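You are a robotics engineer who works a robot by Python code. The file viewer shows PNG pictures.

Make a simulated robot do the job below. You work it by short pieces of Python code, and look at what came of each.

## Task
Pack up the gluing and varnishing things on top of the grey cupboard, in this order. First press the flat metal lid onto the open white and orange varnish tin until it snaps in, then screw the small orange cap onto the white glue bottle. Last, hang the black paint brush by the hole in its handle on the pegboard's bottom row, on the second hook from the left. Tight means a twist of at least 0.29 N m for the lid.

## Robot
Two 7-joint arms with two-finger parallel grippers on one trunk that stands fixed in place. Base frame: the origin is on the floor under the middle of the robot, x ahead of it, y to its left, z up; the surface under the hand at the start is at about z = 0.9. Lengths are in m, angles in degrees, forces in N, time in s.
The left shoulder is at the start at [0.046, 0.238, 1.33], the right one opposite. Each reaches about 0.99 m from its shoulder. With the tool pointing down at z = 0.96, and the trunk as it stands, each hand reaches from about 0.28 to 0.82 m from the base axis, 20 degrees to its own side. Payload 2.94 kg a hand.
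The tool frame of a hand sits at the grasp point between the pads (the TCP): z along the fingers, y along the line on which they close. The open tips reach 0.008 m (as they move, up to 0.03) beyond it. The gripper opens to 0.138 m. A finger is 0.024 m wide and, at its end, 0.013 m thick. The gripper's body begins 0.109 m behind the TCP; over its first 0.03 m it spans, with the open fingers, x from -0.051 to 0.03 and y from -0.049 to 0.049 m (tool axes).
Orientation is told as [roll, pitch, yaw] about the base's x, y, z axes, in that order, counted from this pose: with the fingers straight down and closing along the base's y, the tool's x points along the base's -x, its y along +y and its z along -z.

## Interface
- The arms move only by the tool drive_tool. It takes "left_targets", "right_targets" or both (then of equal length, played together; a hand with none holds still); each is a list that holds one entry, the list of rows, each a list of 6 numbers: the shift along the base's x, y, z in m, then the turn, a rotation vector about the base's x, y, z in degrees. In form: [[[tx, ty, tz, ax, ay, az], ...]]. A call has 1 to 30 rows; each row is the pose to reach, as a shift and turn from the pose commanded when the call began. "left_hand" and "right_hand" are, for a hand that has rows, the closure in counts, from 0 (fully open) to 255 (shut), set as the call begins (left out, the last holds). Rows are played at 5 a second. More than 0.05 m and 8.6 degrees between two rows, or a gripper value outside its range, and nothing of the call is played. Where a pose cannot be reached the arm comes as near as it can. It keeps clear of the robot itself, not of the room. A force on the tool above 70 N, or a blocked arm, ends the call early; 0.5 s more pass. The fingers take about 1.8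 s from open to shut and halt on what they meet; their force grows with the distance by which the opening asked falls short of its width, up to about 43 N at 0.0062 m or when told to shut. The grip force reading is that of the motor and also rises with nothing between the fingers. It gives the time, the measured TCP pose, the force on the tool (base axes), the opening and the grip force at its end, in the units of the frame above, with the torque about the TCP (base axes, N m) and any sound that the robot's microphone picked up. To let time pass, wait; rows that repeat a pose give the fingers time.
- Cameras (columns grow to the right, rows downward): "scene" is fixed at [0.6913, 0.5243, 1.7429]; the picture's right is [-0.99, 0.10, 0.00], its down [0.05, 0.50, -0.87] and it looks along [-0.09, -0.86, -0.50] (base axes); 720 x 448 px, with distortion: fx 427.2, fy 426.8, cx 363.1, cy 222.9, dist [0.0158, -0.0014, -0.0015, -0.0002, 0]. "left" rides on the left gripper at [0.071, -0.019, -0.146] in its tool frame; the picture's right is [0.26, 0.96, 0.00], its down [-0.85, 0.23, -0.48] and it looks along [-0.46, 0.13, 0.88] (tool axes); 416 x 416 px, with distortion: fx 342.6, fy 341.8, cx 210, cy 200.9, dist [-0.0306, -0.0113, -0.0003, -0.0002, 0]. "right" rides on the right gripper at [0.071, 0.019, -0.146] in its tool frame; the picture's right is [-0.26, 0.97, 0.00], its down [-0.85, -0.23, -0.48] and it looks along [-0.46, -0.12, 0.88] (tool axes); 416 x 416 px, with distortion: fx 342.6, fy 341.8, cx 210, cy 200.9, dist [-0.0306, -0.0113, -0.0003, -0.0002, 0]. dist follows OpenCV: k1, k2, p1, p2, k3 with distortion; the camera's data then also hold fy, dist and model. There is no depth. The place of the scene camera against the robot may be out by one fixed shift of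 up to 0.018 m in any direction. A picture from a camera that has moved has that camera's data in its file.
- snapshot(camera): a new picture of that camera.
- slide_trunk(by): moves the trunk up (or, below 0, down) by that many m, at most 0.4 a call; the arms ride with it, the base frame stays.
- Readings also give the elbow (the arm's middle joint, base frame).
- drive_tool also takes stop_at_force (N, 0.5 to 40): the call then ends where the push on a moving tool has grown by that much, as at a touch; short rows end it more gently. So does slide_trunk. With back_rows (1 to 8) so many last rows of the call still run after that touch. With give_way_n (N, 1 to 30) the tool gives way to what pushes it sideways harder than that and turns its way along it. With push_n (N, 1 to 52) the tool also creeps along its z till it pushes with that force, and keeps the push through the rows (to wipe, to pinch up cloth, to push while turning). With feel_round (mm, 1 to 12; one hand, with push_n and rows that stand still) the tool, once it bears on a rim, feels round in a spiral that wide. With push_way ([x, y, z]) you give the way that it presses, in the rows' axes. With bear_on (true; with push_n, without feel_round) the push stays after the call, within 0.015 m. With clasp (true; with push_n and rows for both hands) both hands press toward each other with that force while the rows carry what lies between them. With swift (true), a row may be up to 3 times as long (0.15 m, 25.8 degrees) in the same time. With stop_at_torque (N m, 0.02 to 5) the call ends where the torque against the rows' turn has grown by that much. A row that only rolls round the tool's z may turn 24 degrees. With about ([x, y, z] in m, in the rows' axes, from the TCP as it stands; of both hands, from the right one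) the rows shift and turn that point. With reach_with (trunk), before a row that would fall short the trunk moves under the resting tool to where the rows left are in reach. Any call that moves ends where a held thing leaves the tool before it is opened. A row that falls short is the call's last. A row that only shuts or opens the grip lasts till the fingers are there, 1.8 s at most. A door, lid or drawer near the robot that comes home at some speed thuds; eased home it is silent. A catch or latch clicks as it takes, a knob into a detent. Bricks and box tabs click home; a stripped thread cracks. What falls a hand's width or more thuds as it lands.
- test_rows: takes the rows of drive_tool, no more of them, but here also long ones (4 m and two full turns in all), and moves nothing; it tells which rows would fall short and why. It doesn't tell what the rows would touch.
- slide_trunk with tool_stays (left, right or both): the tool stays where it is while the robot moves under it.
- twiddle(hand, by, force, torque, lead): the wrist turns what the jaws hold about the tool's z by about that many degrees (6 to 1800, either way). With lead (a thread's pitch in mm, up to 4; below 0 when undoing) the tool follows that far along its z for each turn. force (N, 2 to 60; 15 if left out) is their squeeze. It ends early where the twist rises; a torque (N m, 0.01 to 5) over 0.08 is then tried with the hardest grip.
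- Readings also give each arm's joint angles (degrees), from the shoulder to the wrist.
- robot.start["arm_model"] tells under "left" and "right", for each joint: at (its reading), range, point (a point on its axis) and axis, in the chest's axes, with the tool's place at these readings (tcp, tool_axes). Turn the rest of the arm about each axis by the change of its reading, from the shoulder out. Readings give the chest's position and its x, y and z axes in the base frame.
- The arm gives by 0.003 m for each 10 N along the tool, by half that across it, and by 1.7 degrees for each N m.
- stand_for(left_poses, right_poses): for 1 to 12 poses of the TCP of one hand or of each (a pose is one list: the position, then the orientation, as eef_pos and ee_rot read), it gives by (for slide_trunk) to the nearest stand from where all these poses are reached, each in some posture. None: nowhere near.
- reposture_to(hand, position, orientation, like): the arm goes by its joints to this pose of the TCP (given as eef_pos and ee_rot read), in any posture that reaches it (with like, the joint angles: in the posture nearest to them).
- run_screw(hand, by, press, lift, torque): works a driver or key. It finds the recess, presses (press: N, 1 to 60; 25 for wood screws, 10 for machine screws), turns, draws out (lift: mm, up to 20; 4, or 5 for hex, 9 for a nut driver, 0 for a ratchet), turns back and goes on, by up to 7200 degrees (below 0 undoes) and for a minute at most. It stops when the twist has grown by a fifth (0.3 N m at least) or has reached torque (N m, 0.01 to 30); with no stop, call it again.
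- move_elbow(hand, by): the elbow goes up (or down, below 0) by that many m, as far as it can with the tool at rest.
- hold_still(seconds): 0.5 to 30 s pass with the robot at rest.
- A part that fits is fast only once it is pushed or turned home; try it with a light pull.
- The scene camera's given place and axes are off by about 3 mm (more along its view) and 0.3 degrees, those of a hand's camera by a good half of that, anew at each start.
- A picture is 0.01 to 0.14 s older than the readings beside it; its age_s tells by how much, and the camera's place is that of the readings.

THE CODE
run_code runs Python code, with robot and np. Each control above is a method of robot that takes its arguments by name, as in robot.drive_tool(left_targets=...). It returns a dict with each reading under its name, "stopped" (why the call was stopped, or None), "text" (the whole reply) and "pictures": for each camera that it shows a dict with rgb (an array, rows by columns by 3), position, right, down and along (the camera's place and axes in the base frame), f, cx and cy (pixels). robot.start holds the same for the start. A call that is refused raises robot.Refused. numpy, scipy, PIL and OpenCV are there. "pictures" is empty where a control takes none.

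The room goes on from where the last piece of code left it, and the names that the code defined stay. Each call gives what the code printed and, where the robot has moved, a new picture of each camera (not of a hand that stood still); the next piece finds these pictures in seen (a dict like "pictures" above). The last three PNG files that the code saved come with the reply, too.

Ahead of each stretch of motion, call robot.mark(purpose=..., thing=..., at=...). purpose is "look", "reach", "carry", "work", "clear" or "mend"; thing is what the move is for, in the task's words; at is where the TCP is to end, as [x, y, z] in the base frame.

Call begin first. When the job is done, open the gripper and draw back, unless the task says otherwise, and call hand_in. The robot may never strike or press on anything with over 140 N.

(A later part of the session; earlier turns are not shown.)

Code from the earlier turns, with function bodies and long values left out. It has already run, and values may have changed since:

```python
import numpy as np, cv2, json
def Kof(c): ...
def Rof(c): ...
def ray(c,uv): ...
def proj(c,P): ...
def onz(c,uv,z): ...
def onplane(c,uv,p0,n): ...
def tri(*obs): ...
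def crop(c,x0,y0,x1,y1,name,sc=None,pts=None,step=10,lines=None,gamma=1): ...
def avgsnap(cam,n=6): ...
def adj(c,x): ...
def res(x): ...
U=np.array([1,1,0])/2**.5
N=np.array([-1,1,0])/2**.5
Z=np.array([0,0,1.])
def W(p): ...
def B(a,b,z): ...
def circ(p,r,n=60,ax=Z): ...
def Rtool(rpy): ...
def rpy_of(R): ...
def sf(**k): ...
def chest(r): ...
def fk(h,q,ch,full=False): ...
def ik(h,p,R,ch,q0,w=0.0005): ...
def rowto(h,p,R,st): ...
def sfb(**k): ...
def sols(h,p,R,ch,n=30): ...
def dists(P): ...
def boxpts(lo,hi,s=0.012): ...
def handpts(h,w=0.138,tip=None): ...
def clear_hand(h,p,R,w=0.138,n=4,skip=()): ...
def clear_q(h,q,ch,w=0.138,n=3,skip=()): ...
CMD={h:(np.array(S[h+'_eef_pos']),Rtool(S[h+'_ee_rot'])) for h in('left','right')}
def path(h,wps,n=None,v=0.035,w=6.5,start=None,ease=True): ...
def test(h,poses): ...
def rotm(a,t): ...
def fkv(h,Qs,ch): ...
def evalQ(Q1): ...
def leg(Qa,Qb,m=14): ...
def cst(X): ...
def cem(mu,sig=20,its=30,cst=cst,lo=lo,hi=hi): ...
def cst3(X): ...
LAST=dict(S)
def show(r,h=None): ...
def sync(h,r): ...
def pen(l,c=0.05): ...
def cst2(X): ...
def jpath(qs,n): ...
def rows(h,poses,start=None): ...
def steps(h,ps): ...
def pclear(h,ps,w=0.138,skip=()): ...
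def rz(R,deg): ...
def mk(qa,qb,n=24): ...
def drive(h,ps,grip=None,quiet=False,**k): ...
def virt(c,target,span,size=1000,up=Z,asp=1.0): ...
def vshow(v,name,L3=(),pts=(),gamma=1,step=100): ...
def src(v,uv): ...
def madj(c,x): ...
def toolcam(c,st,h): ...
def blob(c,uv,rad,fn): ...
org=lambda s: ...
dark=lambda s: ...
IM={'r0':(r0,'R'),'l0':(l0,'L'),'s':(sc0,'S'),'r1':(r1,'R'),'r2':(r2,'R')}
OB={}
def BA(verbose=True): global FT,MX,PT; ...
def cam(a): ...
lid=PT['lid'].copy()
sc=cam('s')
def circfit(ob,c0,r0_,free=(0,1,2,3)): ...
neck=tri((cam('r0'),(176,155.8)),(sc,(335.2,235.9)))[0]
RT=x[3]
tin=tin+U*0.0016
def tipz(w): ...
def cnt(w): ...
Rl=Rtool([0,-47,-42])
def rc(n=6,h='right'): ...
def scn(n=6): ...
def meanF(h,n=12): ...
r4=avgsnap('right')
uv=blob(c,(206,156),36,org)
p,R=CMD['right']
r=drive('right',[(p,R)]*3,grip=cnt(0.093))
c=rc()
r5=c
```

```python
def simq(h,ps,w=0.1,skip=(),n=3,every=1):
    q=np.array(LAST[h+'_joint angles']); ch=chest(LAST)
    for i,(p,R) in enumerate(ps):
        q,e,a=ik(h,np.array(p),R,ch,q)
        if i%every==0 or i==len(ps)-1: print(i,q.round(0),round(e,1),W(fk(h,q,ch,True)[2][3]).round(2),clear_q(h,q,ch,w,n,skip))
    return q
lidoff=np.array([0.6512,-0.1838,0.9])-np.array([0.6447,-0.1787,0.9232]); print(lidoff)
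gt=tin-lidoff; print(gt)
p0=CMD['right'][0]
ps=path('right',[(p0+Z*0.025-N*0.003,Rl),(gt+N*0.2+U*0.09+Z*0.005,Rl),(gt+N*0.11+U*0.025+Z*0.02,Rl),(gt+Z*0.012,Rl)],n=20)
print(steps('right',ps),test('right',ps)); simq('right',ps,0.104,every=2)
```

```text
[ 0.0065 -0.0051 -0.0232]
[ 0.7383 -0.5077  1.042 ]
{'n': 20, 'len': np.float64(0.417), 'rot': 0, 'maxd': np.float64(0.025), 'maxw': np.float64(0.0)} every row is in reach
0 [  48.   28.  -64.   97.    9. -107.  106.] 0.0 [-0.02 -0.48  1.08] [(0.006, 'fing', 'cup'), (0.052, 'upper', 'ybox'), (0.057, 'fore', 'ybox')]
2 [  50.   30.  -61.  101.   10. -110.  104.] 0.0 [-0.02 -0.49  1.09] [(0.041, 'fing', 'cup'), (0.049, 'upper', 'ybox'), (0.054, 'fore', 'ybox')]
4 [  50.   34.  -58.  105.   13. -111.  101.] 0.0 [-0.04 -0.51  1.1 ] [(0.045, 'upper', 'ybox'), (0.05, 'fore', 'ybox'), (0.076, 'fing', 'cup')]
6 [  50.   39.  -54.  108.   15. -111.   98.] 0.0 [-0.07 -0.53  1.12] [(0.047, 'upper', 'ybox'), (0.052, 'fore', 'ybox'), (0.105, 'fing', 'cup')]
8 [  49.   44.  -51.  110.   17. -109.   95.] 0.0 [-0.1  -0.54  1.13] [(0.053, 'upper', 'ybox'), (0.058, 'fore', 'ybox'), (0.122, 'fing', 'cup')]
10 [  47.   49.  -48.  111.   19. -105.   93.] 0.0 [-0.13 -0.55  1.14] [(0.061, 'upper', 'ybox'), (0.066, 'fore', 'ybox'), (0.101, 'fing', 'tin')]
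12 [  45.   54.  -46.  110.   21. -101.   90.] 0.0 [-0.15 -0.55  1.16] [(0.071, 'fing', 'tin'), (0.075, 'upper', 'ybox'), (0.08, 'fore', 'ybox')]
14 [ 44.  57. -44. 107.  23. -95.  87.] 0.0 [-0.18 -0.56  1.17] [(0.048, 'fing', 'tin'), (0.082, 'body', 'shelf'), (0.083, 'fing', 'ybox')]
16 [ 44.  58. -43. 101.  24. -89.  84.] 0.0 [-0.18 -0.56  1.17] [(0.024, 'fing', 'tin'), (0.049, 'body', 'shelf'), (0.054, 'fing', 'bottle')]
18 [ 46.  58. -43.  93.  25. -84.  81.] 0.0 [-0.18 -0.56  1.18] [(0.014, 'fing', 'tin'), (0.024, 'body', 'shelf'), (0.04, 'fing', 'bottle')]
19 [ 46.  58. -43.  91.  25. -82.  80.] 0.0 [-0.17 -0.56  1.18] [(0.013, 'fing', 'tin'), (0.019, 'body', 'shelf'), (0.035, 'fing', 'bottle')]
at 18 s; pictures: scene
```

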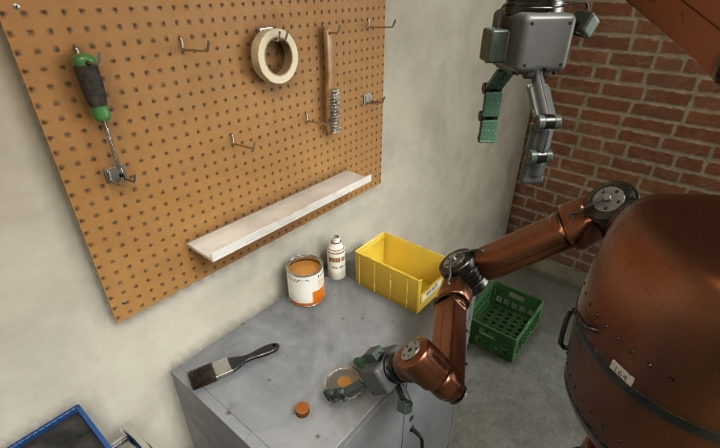

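```python
ps=path('right',[(p0+Z*0.025-N*0.003,Rl),(gt+N*0.21+U*0.09-Z*0.012,Rl),(gt+N*0.115+U*0.015+Z*0.025,Rl)],n=15)
robot.mark(purpose='carry',thing='flat metal lid',at=gt.tolist())
r=drive('right',ps)
r6=avgsnap('right'); st6=dict(LAST); IM['r6']=(r6,'R'); c=cam('r6')
lp=np.array(r['right_eef_pos'])+lidoff
va=vshow(virt(c,tin,0.16,1200,asp=0.5),'a.png',[circ(tin,RT)],gamma=0.8)
vb=vshow(virt(c,lp+Z*0.004,0.16,1200,asp=0.5),'b.png',gamma=0.8)
vshow(virt(scn(),lp+Z*0.06,0.45,1000),'c.png');
```

```text
time: 21.6
right_eef_pos: [0.665, -0.4171, 1.0692]
right_ee_rot: [0.0, -47.0, -42.3]
right_wrist_force: [-0.7, -0.2, 0.4]
right_moment: [0.01, 0.04, -0.01]
right_grip_width: 0.1044
right_finger_force: 42.0
right_joint angles: [43.7, 57.2, -44.0, 111.0, 22.9, -98.7, 89.3]
right_elbow: [0.2639, -0.519, 1.1646]
right joints allow a turn about the tool's z of: [160.0, -310.0]
trunk travel left (down, up): [-0.466, 0.269]
chest position: [0.011, -0.0001, 1.2948]
err mm [-2.6 -1.3  2.2] deg 0.3 stopped None
at 22 s; pictures: scene, right, a.png, b.png, c.png
```

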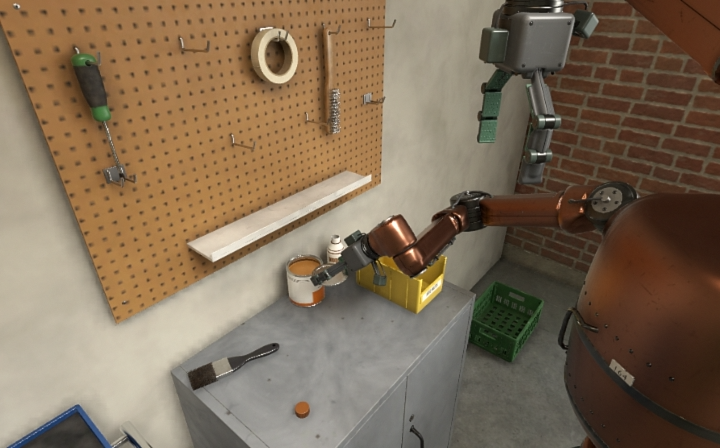

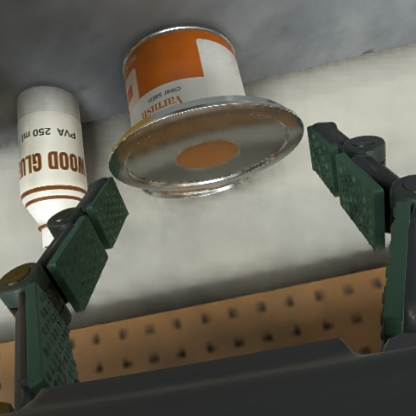

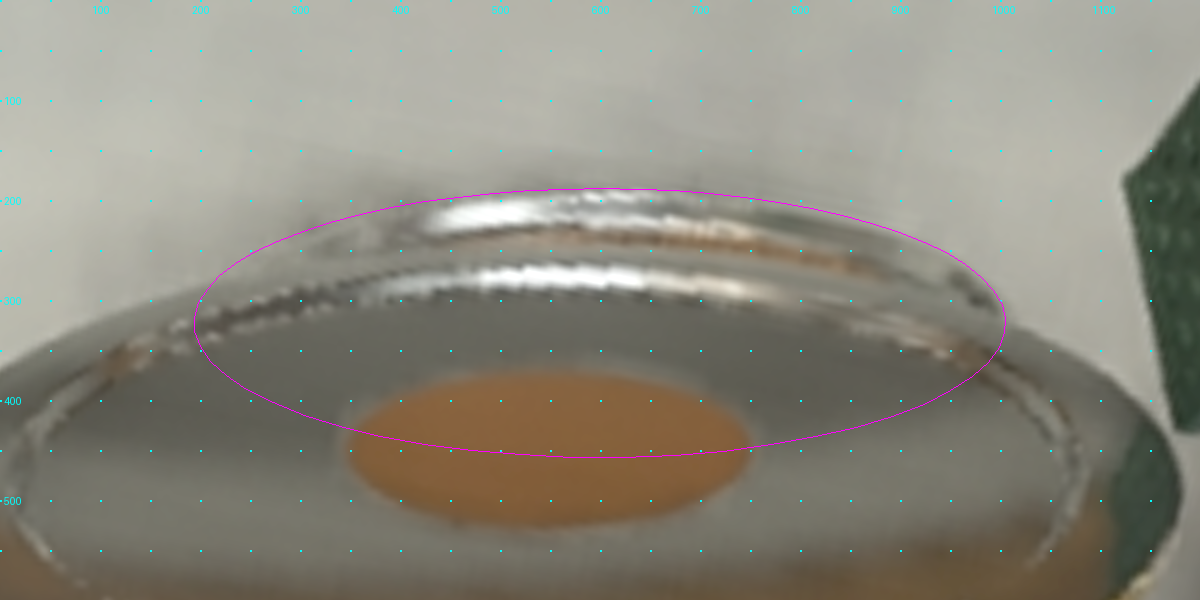

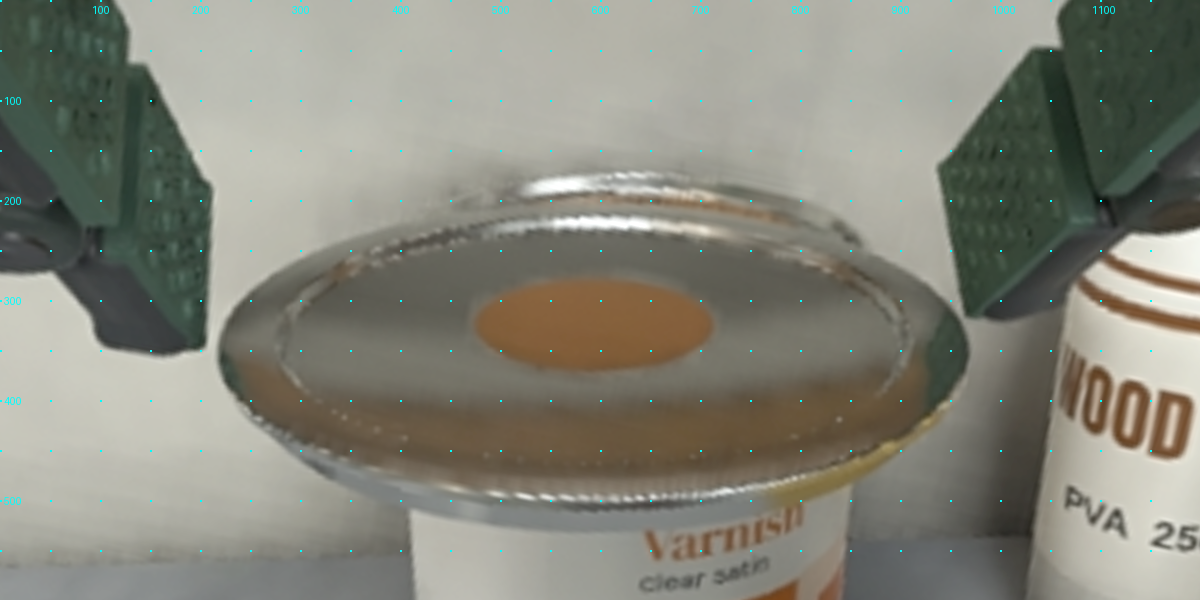

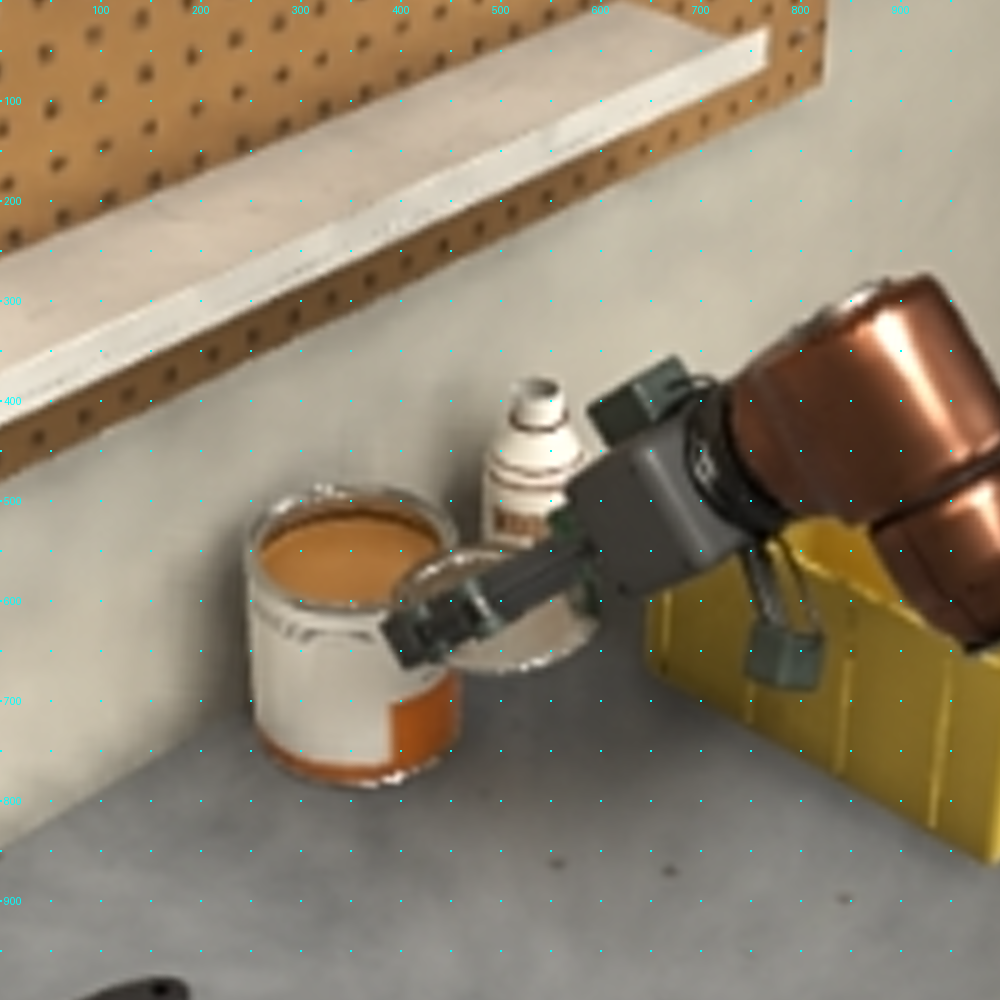

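```python
ZT=0.901
L3=[circ(tin,RT),circ([*tin[:2],ZT],RT),circ(neck,0.0138),circ([*neck[:2],ZT],0.028),circ([*neck[:2],1.008],0.028)]
va=vshow(virt(c,tin-Z*0.06,0.19,1000),'a.png',L3,[PT['lab1'],PT['lab2']],gamma=0.8)
vb=vshow(virt(c,neck-Z*0.075,0.19,1000),'b.png',L3,gamma=0.8)
vc=vshow(virt(cam('r4'),tin-Z*0.06,0.19,1000),'c.png',L3,[PT['lab1'],PT['lab2']],gamma=0.8)
print(blob(r5,(207,154),36,org),blob(c,(207,154),36,org))
```

```text
(np.float64(207.21386236740622), np.float64(154.08117045599505)) (np.float64(205.22832465220546), np.float64(150.50282191600184))
at 22 s; pictures: a.png, b.png, c.png
```

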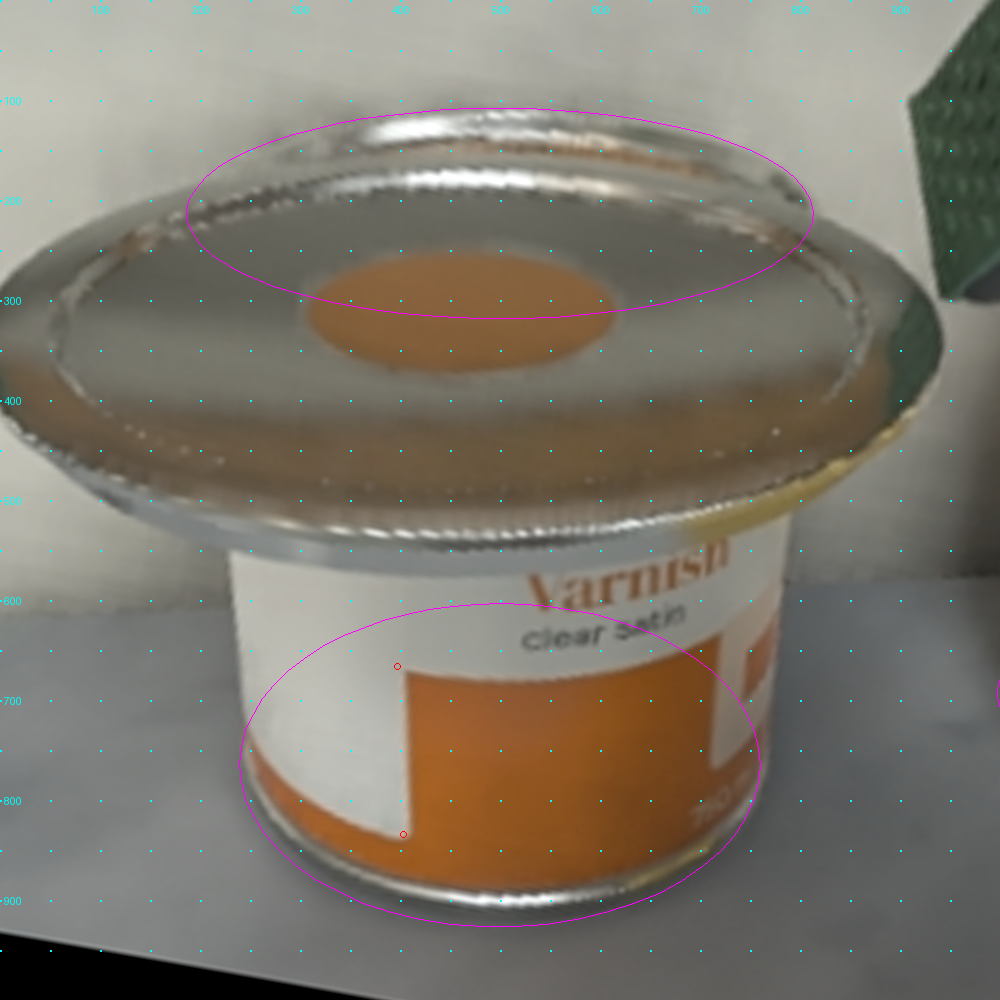

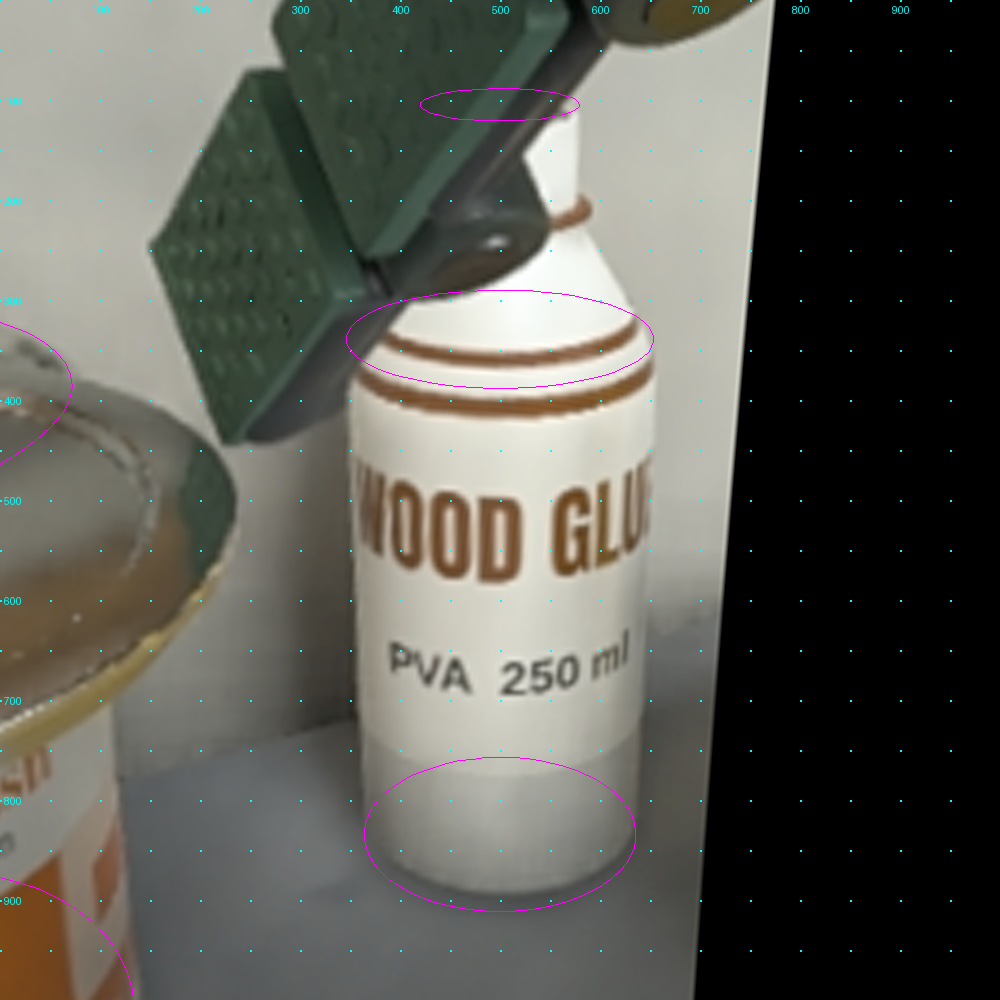

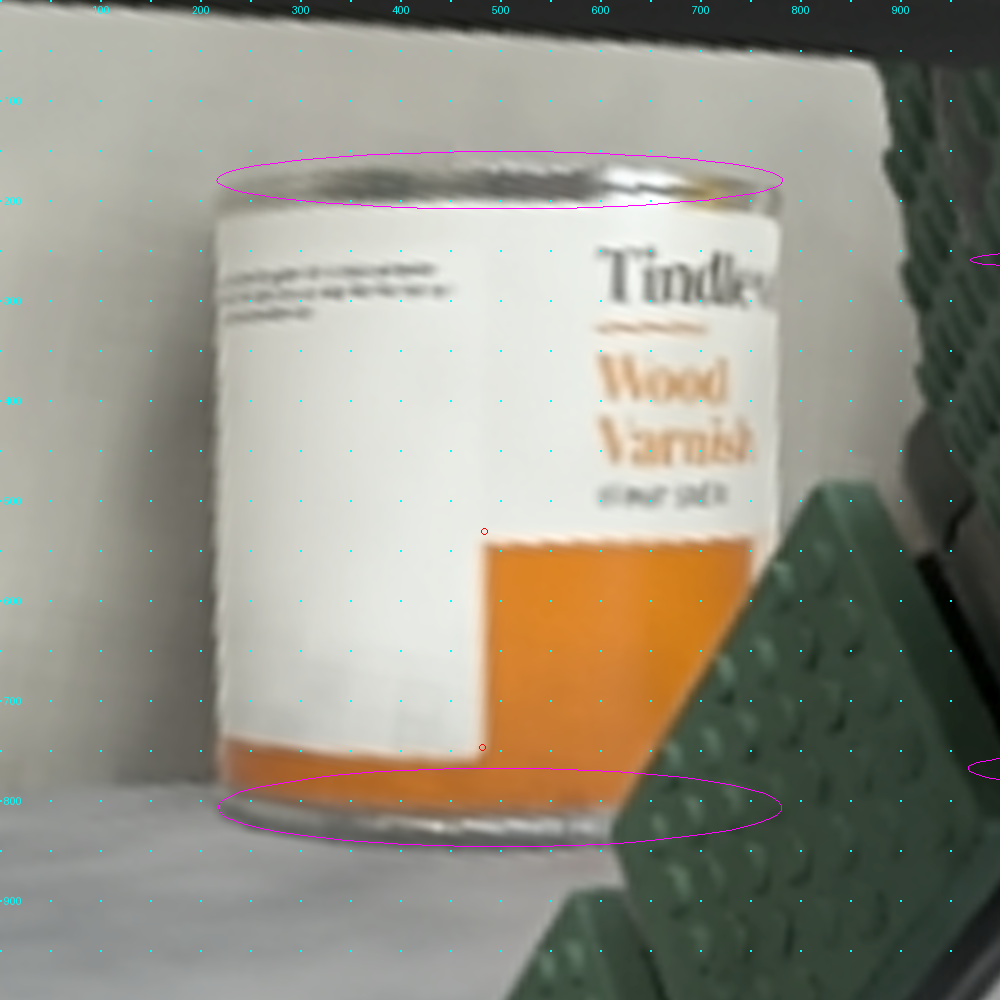

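```python
vb=virt(c,lp+Z*0.004,0.16,1200,asp=0.5)
x,e=circfit([(c,[src(vb,p) for p in[(218,362),(969,345),(595,503),(595,202),(300,452),(880,445),(350,237),(830,238)]])],lp+Z*0.005,0.0495,(0,1,2)); print(x,e,x[:3]-LAST['right_eef_pos'],lidoff)
print(onz(c,src(vb,(593,321)),x[2]-0.0012))
tin=np.array([0.7443,-0.5134,1.0177])
lidoff=(lidoff+(x[:3]-LAST['right_eef_pos']-Z*0.005))/2; print(lidoff)
bias=np.array(LAST['right_eef_pos'])-CMD['right'][0]
gt=tin-lidoff-bias*0.8
ps=path('right',[(gt+N*0.05+U*0.004+Z*0.013,Rl),(gt+Z*0.006,Rl)],n=8)
r=drive('right',ps)
r7=avgsnap('right'); st7=dict(LAST); IM['r7']=(r7,'R'); c=cam('r7'); s7=scn(10)
lp=np.array(r['right_eef_pos'])+lidoff; print(lp-tin)
L3=[circ(tin,RT),circ(lp+Z*0.005,0.0495)]
va=vshow(virt(c,tin,0.16,1200,asp=0.7),'a.png',L3,gamma=0.8)
vb=vshow(virt(s7,tin,0.2,1000,asp=0.8),'b.png',L3)
vshow(virt(s7,lp+Z*0.1,0.45,800),'c.png');
```

```text
[ 0.6739 -0.4233  1.0469  0.0495] [-0.8  0.3  0.3  0.5  1.  -0.7  0.5 -0.3] [ 0.0089 -0.0062 -0.0223] [ 0.0065 -0.0051 -0.0232]
[ 0.6742 -0.4238  1.0457]
[ 0.0077 -0.0057 -0.0252]
time: 23.7
right_eef_pos: [0.7368, -0.5071, 1.0472]
right_ee_rot: [0.0, -47.0, -42.3]
right_wrist_force: [-0.1, -0.2, 0.5]
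right_moment: [-0.01, -0.02, 0.0]
right_grip_width: 0.1044
right_finger_force: 41.9
right_joint angles: [46.2, 58.0, -44.3, 91.5, 25.0, -81.9, 80.8]
right_elbow: [0.2732, -0.5236, 1.179]
right joints allow a turn about the tool's z of: [170.0, -300.0]
trunk travel left (down, up): [-0.466, 0.269]
chest position: [0.0107, 0.0005, 1.2941]
err mm [-1.8 -0.4  0.1] deg 0.3 stopped None
[0.0002 0.0006 0.0043]
at 24 s; pictures: scene, right, a.png, b.png, c.png
```

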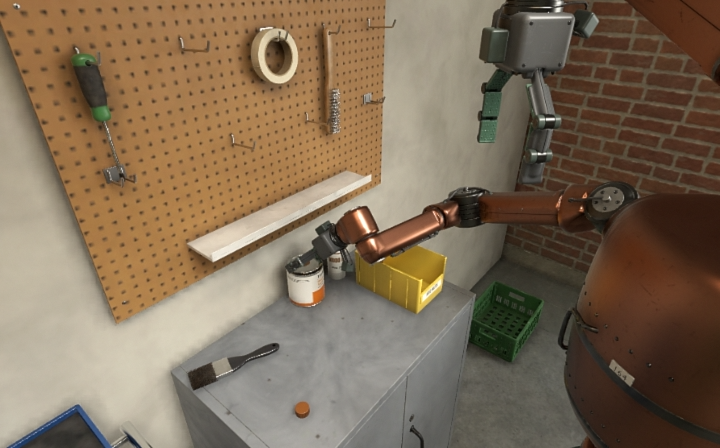

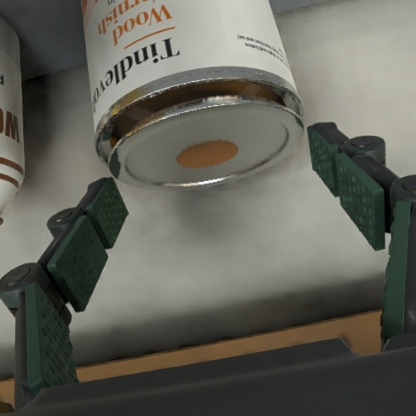

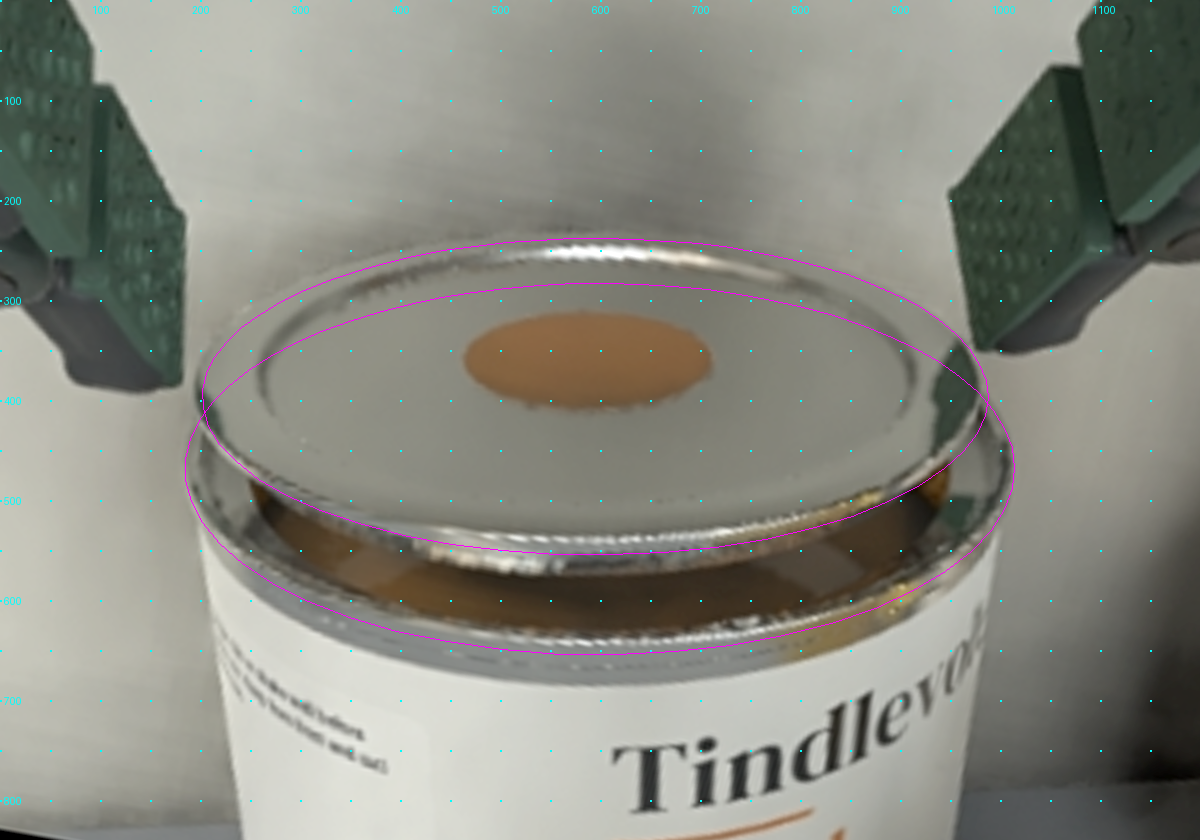

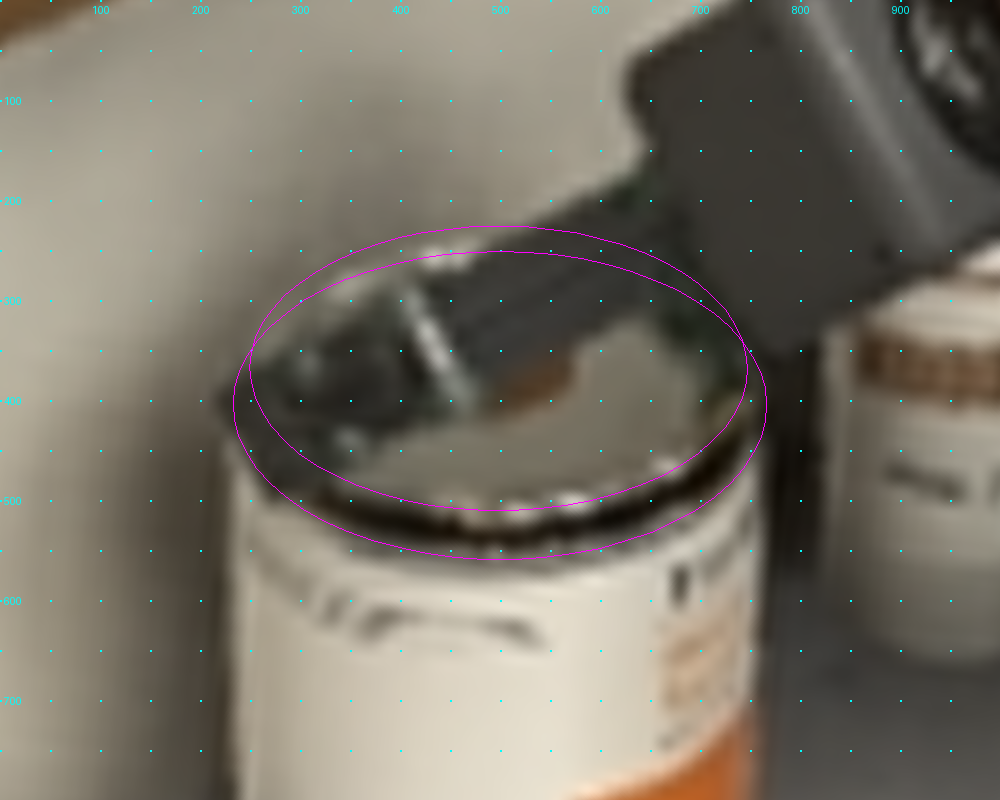

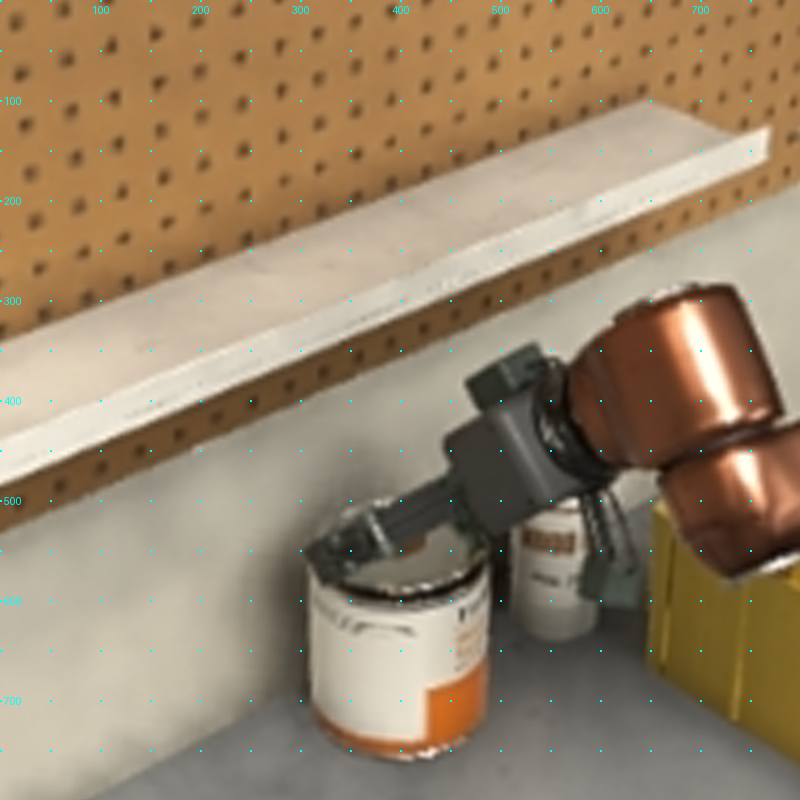

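```python
def sil(c,ctr,R,zs,side,span=0.006,mode='abs'):
    # edge of a vertical cylinder: returns pixel of strongest gradient
    g=c['rgb'].astype(np.float32).mean(2); out=[]
    d=np.array(ctr[:2])-c['position'][:2]; D=np.linalg.norm(d); d/=D; n=np.array([d[1],-d[0]])*side; n=n*np.sqrt(1-(R/D)**2)-d*R/D
    ss=np.linspace(-span,span,121); prof=0
    for z in zs:
        P=np.c_[np.array(ctr[:2])+np.outer(R+ss,n),np.full(len(ss),z)]; uv=proj(c,P)
        prof=prof+map_coordinates(g,[uv[:,1],uv[:,0]],order=3)
    gr=np.abs(np.gradient(prof)); i=np.argmax(gr); w=np.where(gr>0.6*gr[i],gr,0)*(abs(np.arange(121)-i)<25); s=(w*ss).sum()/w.sum()
    return n,s,gr[i]/len(zs)
from scipy.ndimage import map_coordinates
A=[];b=[]
for nm,c_,zl,zr,wt in [('r2',cam('r2'),(0.96,0.99),(0.995,1.008),1),('r4',cam('r4'),(0.96,0.99),(0.97,0.99),1),('r3',cam('r3'),(0.96,0.99),(0.97,0.99),1),('r6',cam('r6'),(0.92,0.935),(0.92,0.935),1.5),('r7',cam('r7'),(0.975,1.0),(0.96,0.99),2),('s',sc,(0.94,0.99),(0.965,0.99),1),('s7',s7,(0.94,0.99),(0.965,0.99),0.5)]:
    for side,zz in((-1,zl),(1,zr)):
        n_,s_,g_=sil(c_,tin,0.053,np.linspace(*zz,12),side); print(nm,side,round(s_*1000,2),round(g_,2)); A.append(np.r_[n_,1]*wt); b.append(s_*wt)
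x,*_=np.linalg.lstsq(np.array(A),np.array(b),rcond=None); print(x*1000,W([*x[:2],0])*1000,((np.array(A)@x-b)*1000).round(1))
```

```text
r2 -1 1.16 4.09
r2 1 -1.0 2.11
r4 -1 1.09 4.66
r4 1 -1.25 3.29
r3 -1 -0.26 4.66
r3 1 0.21 3.81
r6 -1 -0.84 5.35
r6 1 0.54 2.36
r7 -1 -0.25 9.71
r7 1 -0.75 7.85
s -1 1.71 2.46
s 1 0.0 4.19
s7 -1 1.71 2.4
s7 1 0.04 3.18
[ 1.3053 -1.6126  0.2872] [-0.2172 -2.0633  0.    ] [-0.6  0.6 -0.5  0.8  0.9 -0.7  1.  -0.9 -0.4  0.9 -0.3 -1.  -0.2 -0.5]
at 24 s; pictures: none, as the robot has not moved
```

```python
p,R=CMD['right']; p=p-U*0.0013-N*0.0011
r=drive('right',[(p-Z*d,R) for d in(0.0005,0.002,0.0035,0.005,0.006,0.007,0.008,0.009,0.010,0.011)],stop_at_force=5)
r8=avgsnap('right'); st8=dict(LAST); IM['r8']=(r8,'R'); c=cam('r8'); s8=scn(10)
tin=tin-N*0.0018
lp=np.array(r['right_eef_pos'])+lidoff; print(lp-tin)
va=vshow(virt(c,tin,0.16,1200,asp=0.7),'a.png',gamma=0.8)
vb=vshow(virt(s8,tin,0.2,1000,asp=0.8),'b.png')
```

```text
time: 25.9
right_eef_pos: [0.7381, -0.5091, 1.0433]
right_ee_rot: [0.0, -47.0, -42.1]
right_wrist_force: [1.1, -0.4, 1.1]
right_moment: [-0.04, -0.03, 0.04]
right_grip_width: 0.1044
right_finger_force: 42.6
right_joint angles: [45.8, 57.8, -44.3, 91.0, 24.5, -81.3, 80.8]
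right_elbow: [0.2725, -0.5206, 1.1775]
right joints allow a turn about the tool's z of: [170.0, -300.0]
trunk travel left (down, up): [-0.465, 0.269]
chest position: [0.0106, 0.0006, 1.294]
stopped in row 9 (right hand): the force on the tool changed by as much as was asked; the commanded pose now lies on the row's line, as far along as the tool got
err mm [-0.4 -0.7  7.2] deg 0.1 stopped stopped in row 9 (right hand): the force on the tool changed by as much as was asked; the commanded pose now lies on the row's line, as far along as the tool got
[ 0.0002 -0.0001  0.0004]
at 26 s; pictures: scene, right, a.png, b.png
```

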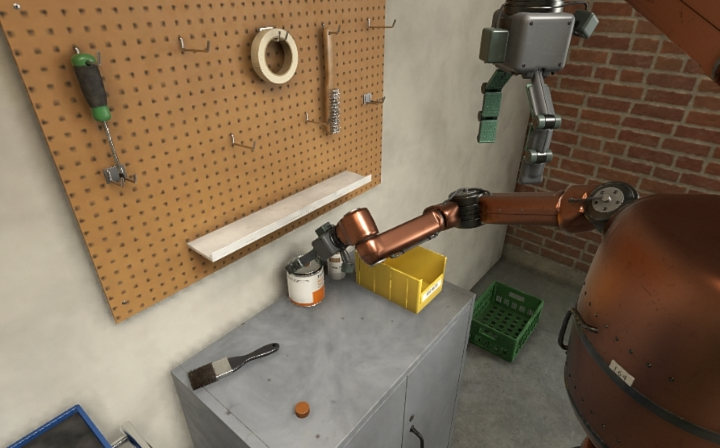

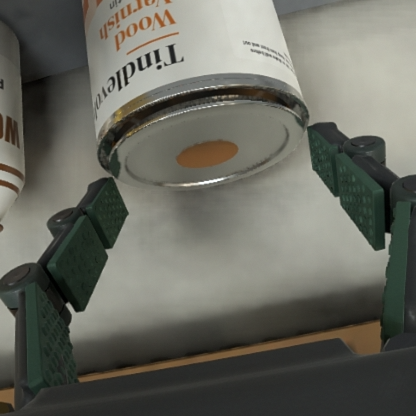

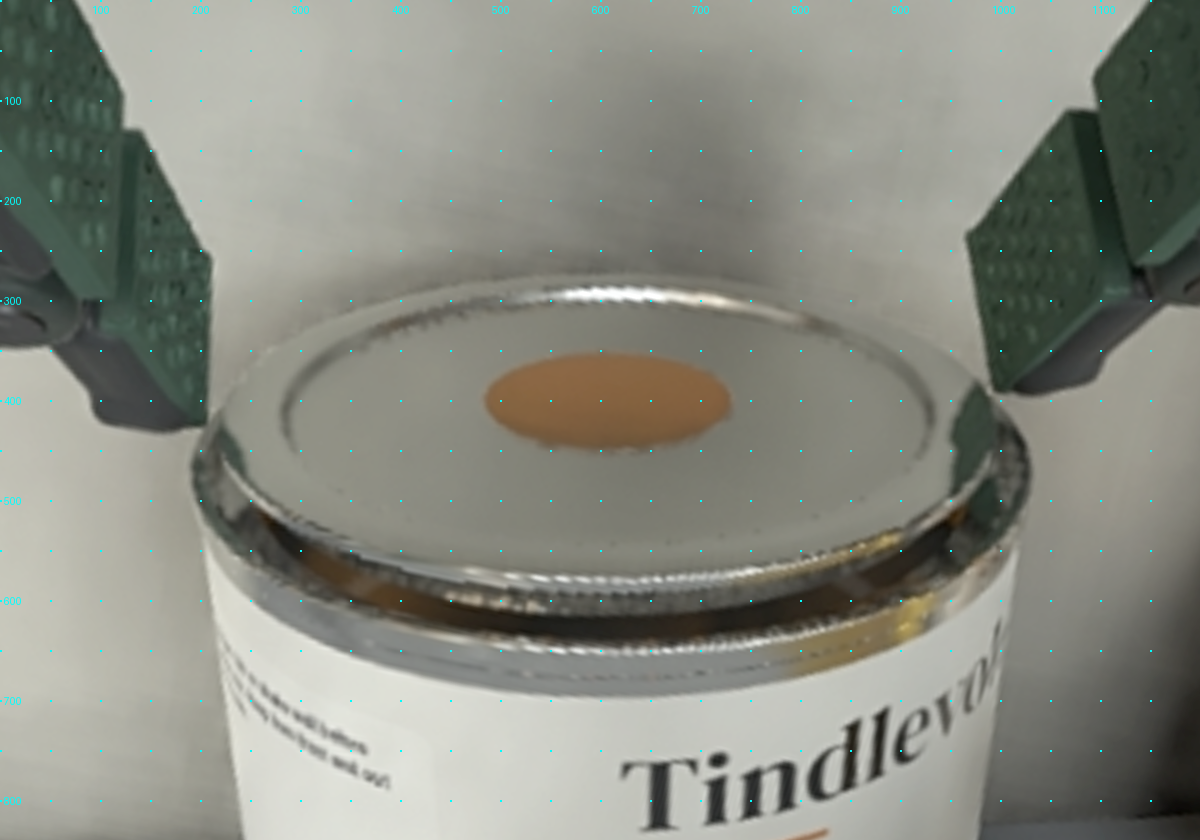

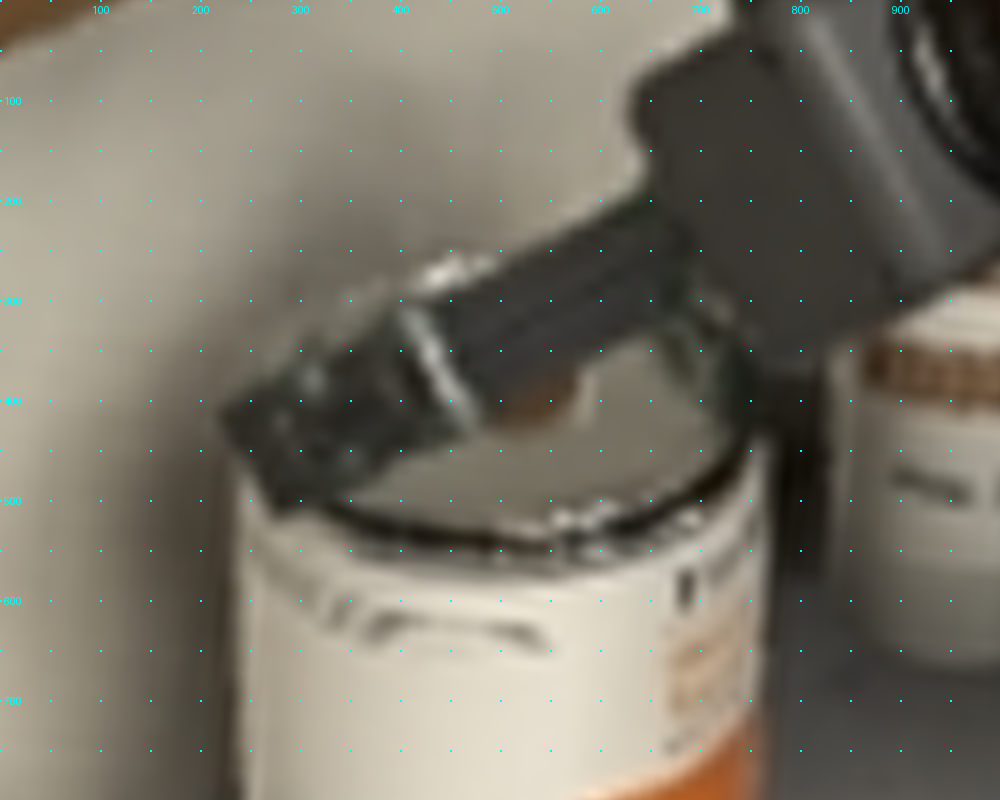

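```python
p,R=CMD['right']
robot.mark(purpose='work',thing='flat metal lid',at=(p-Z*0.005).tolist())
r=drive('right',[(p-N*d,R) for d in(0.0005,0.001,0.0015,0.002,0.002,0.002,0.002,0.002)],push_n=35,push_way=[0,0,-1])
r9=avgsnap('right'); st9=dict(LAST); IM['r9']=(r9,'R'); c=cam('r9'); s9=scn(10)
lp=np.array(r['right_eef_pos'])+lidoff; print(lp-tin)
va=vshow(virt(c,tin,0.16,1200,asp=0.7),'a.png',gamma=0.8)
vb=vshow(virt(s9,tin,0.2,1000,asp=0.8),'b.png')
```

```text
time: 27.7
right_eef_pos: [0.7366, -0.5104, 1.0396]
right_ee_rot: [0.6, -48.6, -42.4]
right_wrist_force: [-7.3, -0.4, 34.5]
right_mean force: [-7.95, 0.44, 32.18]
right_moment: [-0.18, -0.01, 0.1]
right_grip_width: 0.1044
right_finger_force: 42.1
right_joint angles: [44.9, 57.3, -44.3, 90.4, 22.3, -79.9, 81.5]
right_elbow: [0.2737, -0.5169, 1.1698]
right joints allow a turn about the tool's z of: [170.0, -300.0]
trunk travel left (down, up): [-0.465, 0.269]
chest position: [0.0074, 0.0009, 1.2939]
heard: snap
err mm [-2.9  0.1 -3.7] deg 1.66 stopped None
[-0.0013 -0.0014 -0.0033]
at 28 s; pictures: scene, left, a.png, b.png
```

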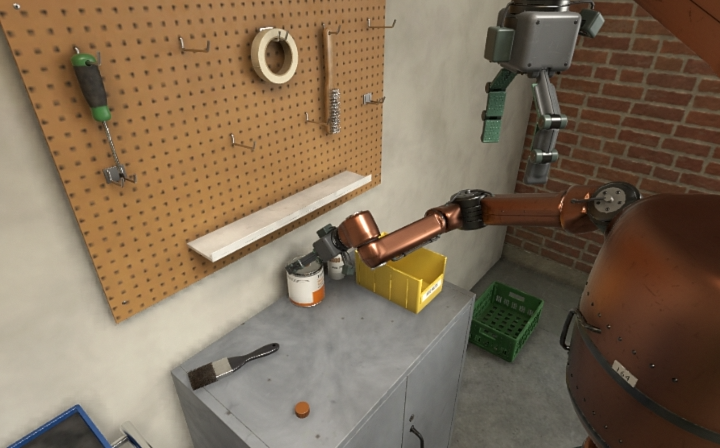

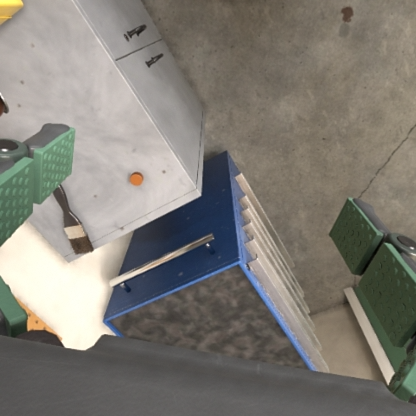

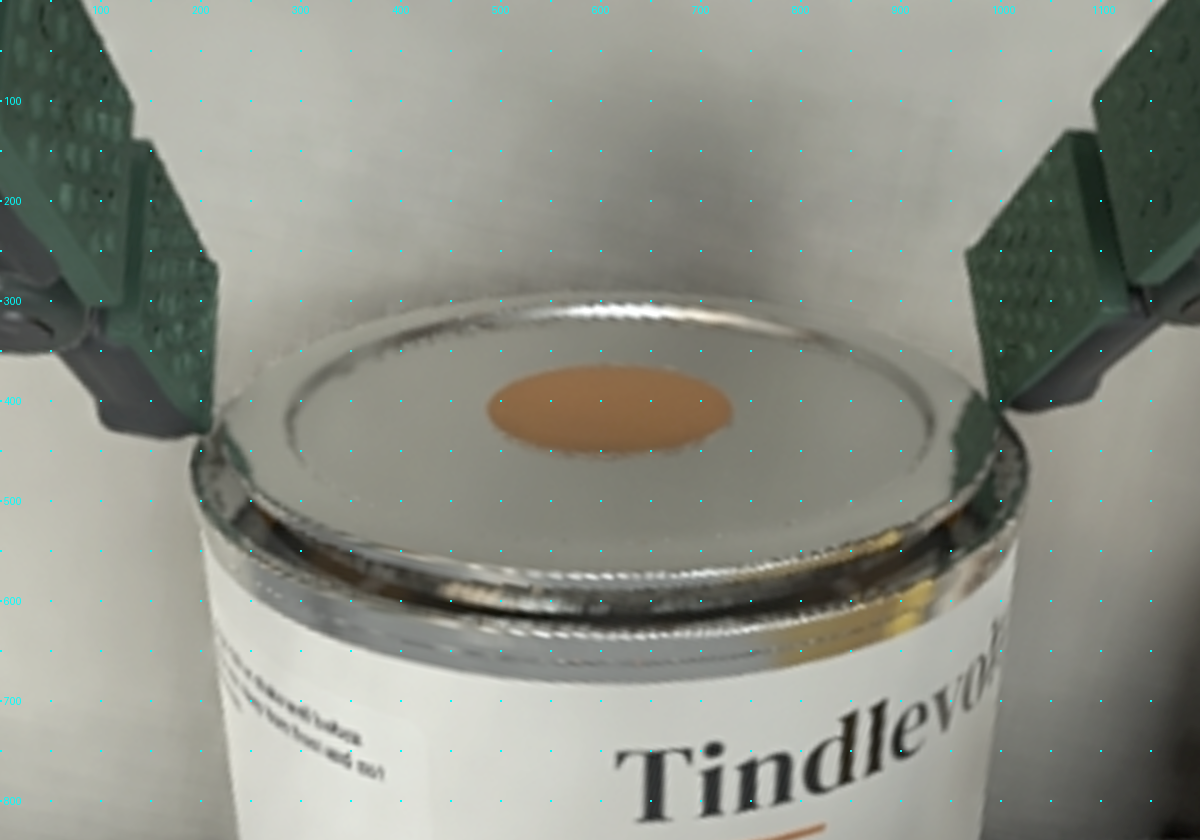

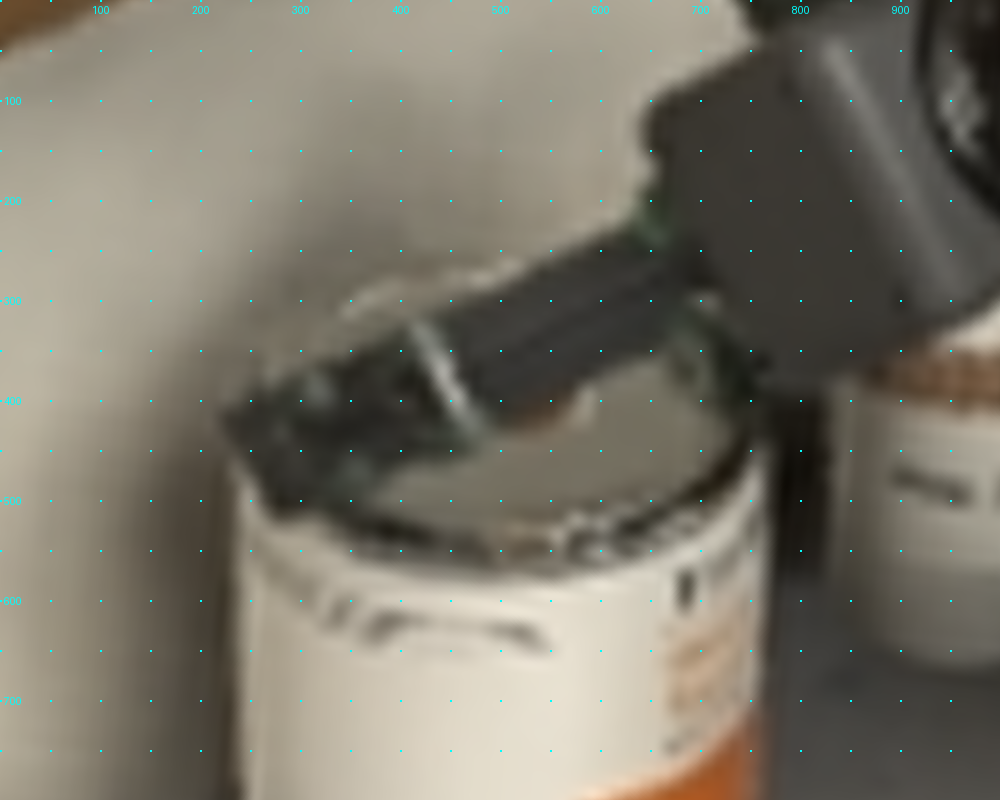

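```python
p,R=CMD['right']
r=drive('right',[(p,R)]*6,push_n=3,push_way=[0,0,1])
c=rc(); s10=scn(10)
lp=np.array(r['right_eef_pos'])+lidoff; print(lp-tin)
va=vshow(virt(c,tin,0.16,1200,asp=0.7),'a.png',gamma=0.8)
vb=vshow(virt(s10,tin-Z*0.05,0.2,900),'b.png',[circ([*tin[:2],0.901],RT)])
```

```text
time: 29.5
right_eef_pos: [0.741, -0.5118, 1.0434]
right_ee_rot: [0.0, -46.8, -42.2]
right_wrist_force: [-0.4, 0.2, -10.1]
right_mean force: [-3.77, 0.08, 6.87]
right_moment: [0.05, 0.05, 0.01]
right_grip_width: 0.1044
right_finger_force: 41.6
right_joint angles: [46.0, 57.4, -43.4, 90.3, 24.8, -81.5, 79.8]
right_elbow: [0.2778, -0.5171, 1.1786]
right joints allow a turn about the tool's z of: [170.0, -300.0]
trunk travel left (down, up): [-0.465, 0.269]
chest position: [0.0117, -0.001, 1.2947]
err mm [ 4.4 -1.4  3.8] deg 1.86 stopped None
[ 0.0031 -0.0028  0.0005]
at 30 s; pictures: scene, right, left, a.png, b.png
```

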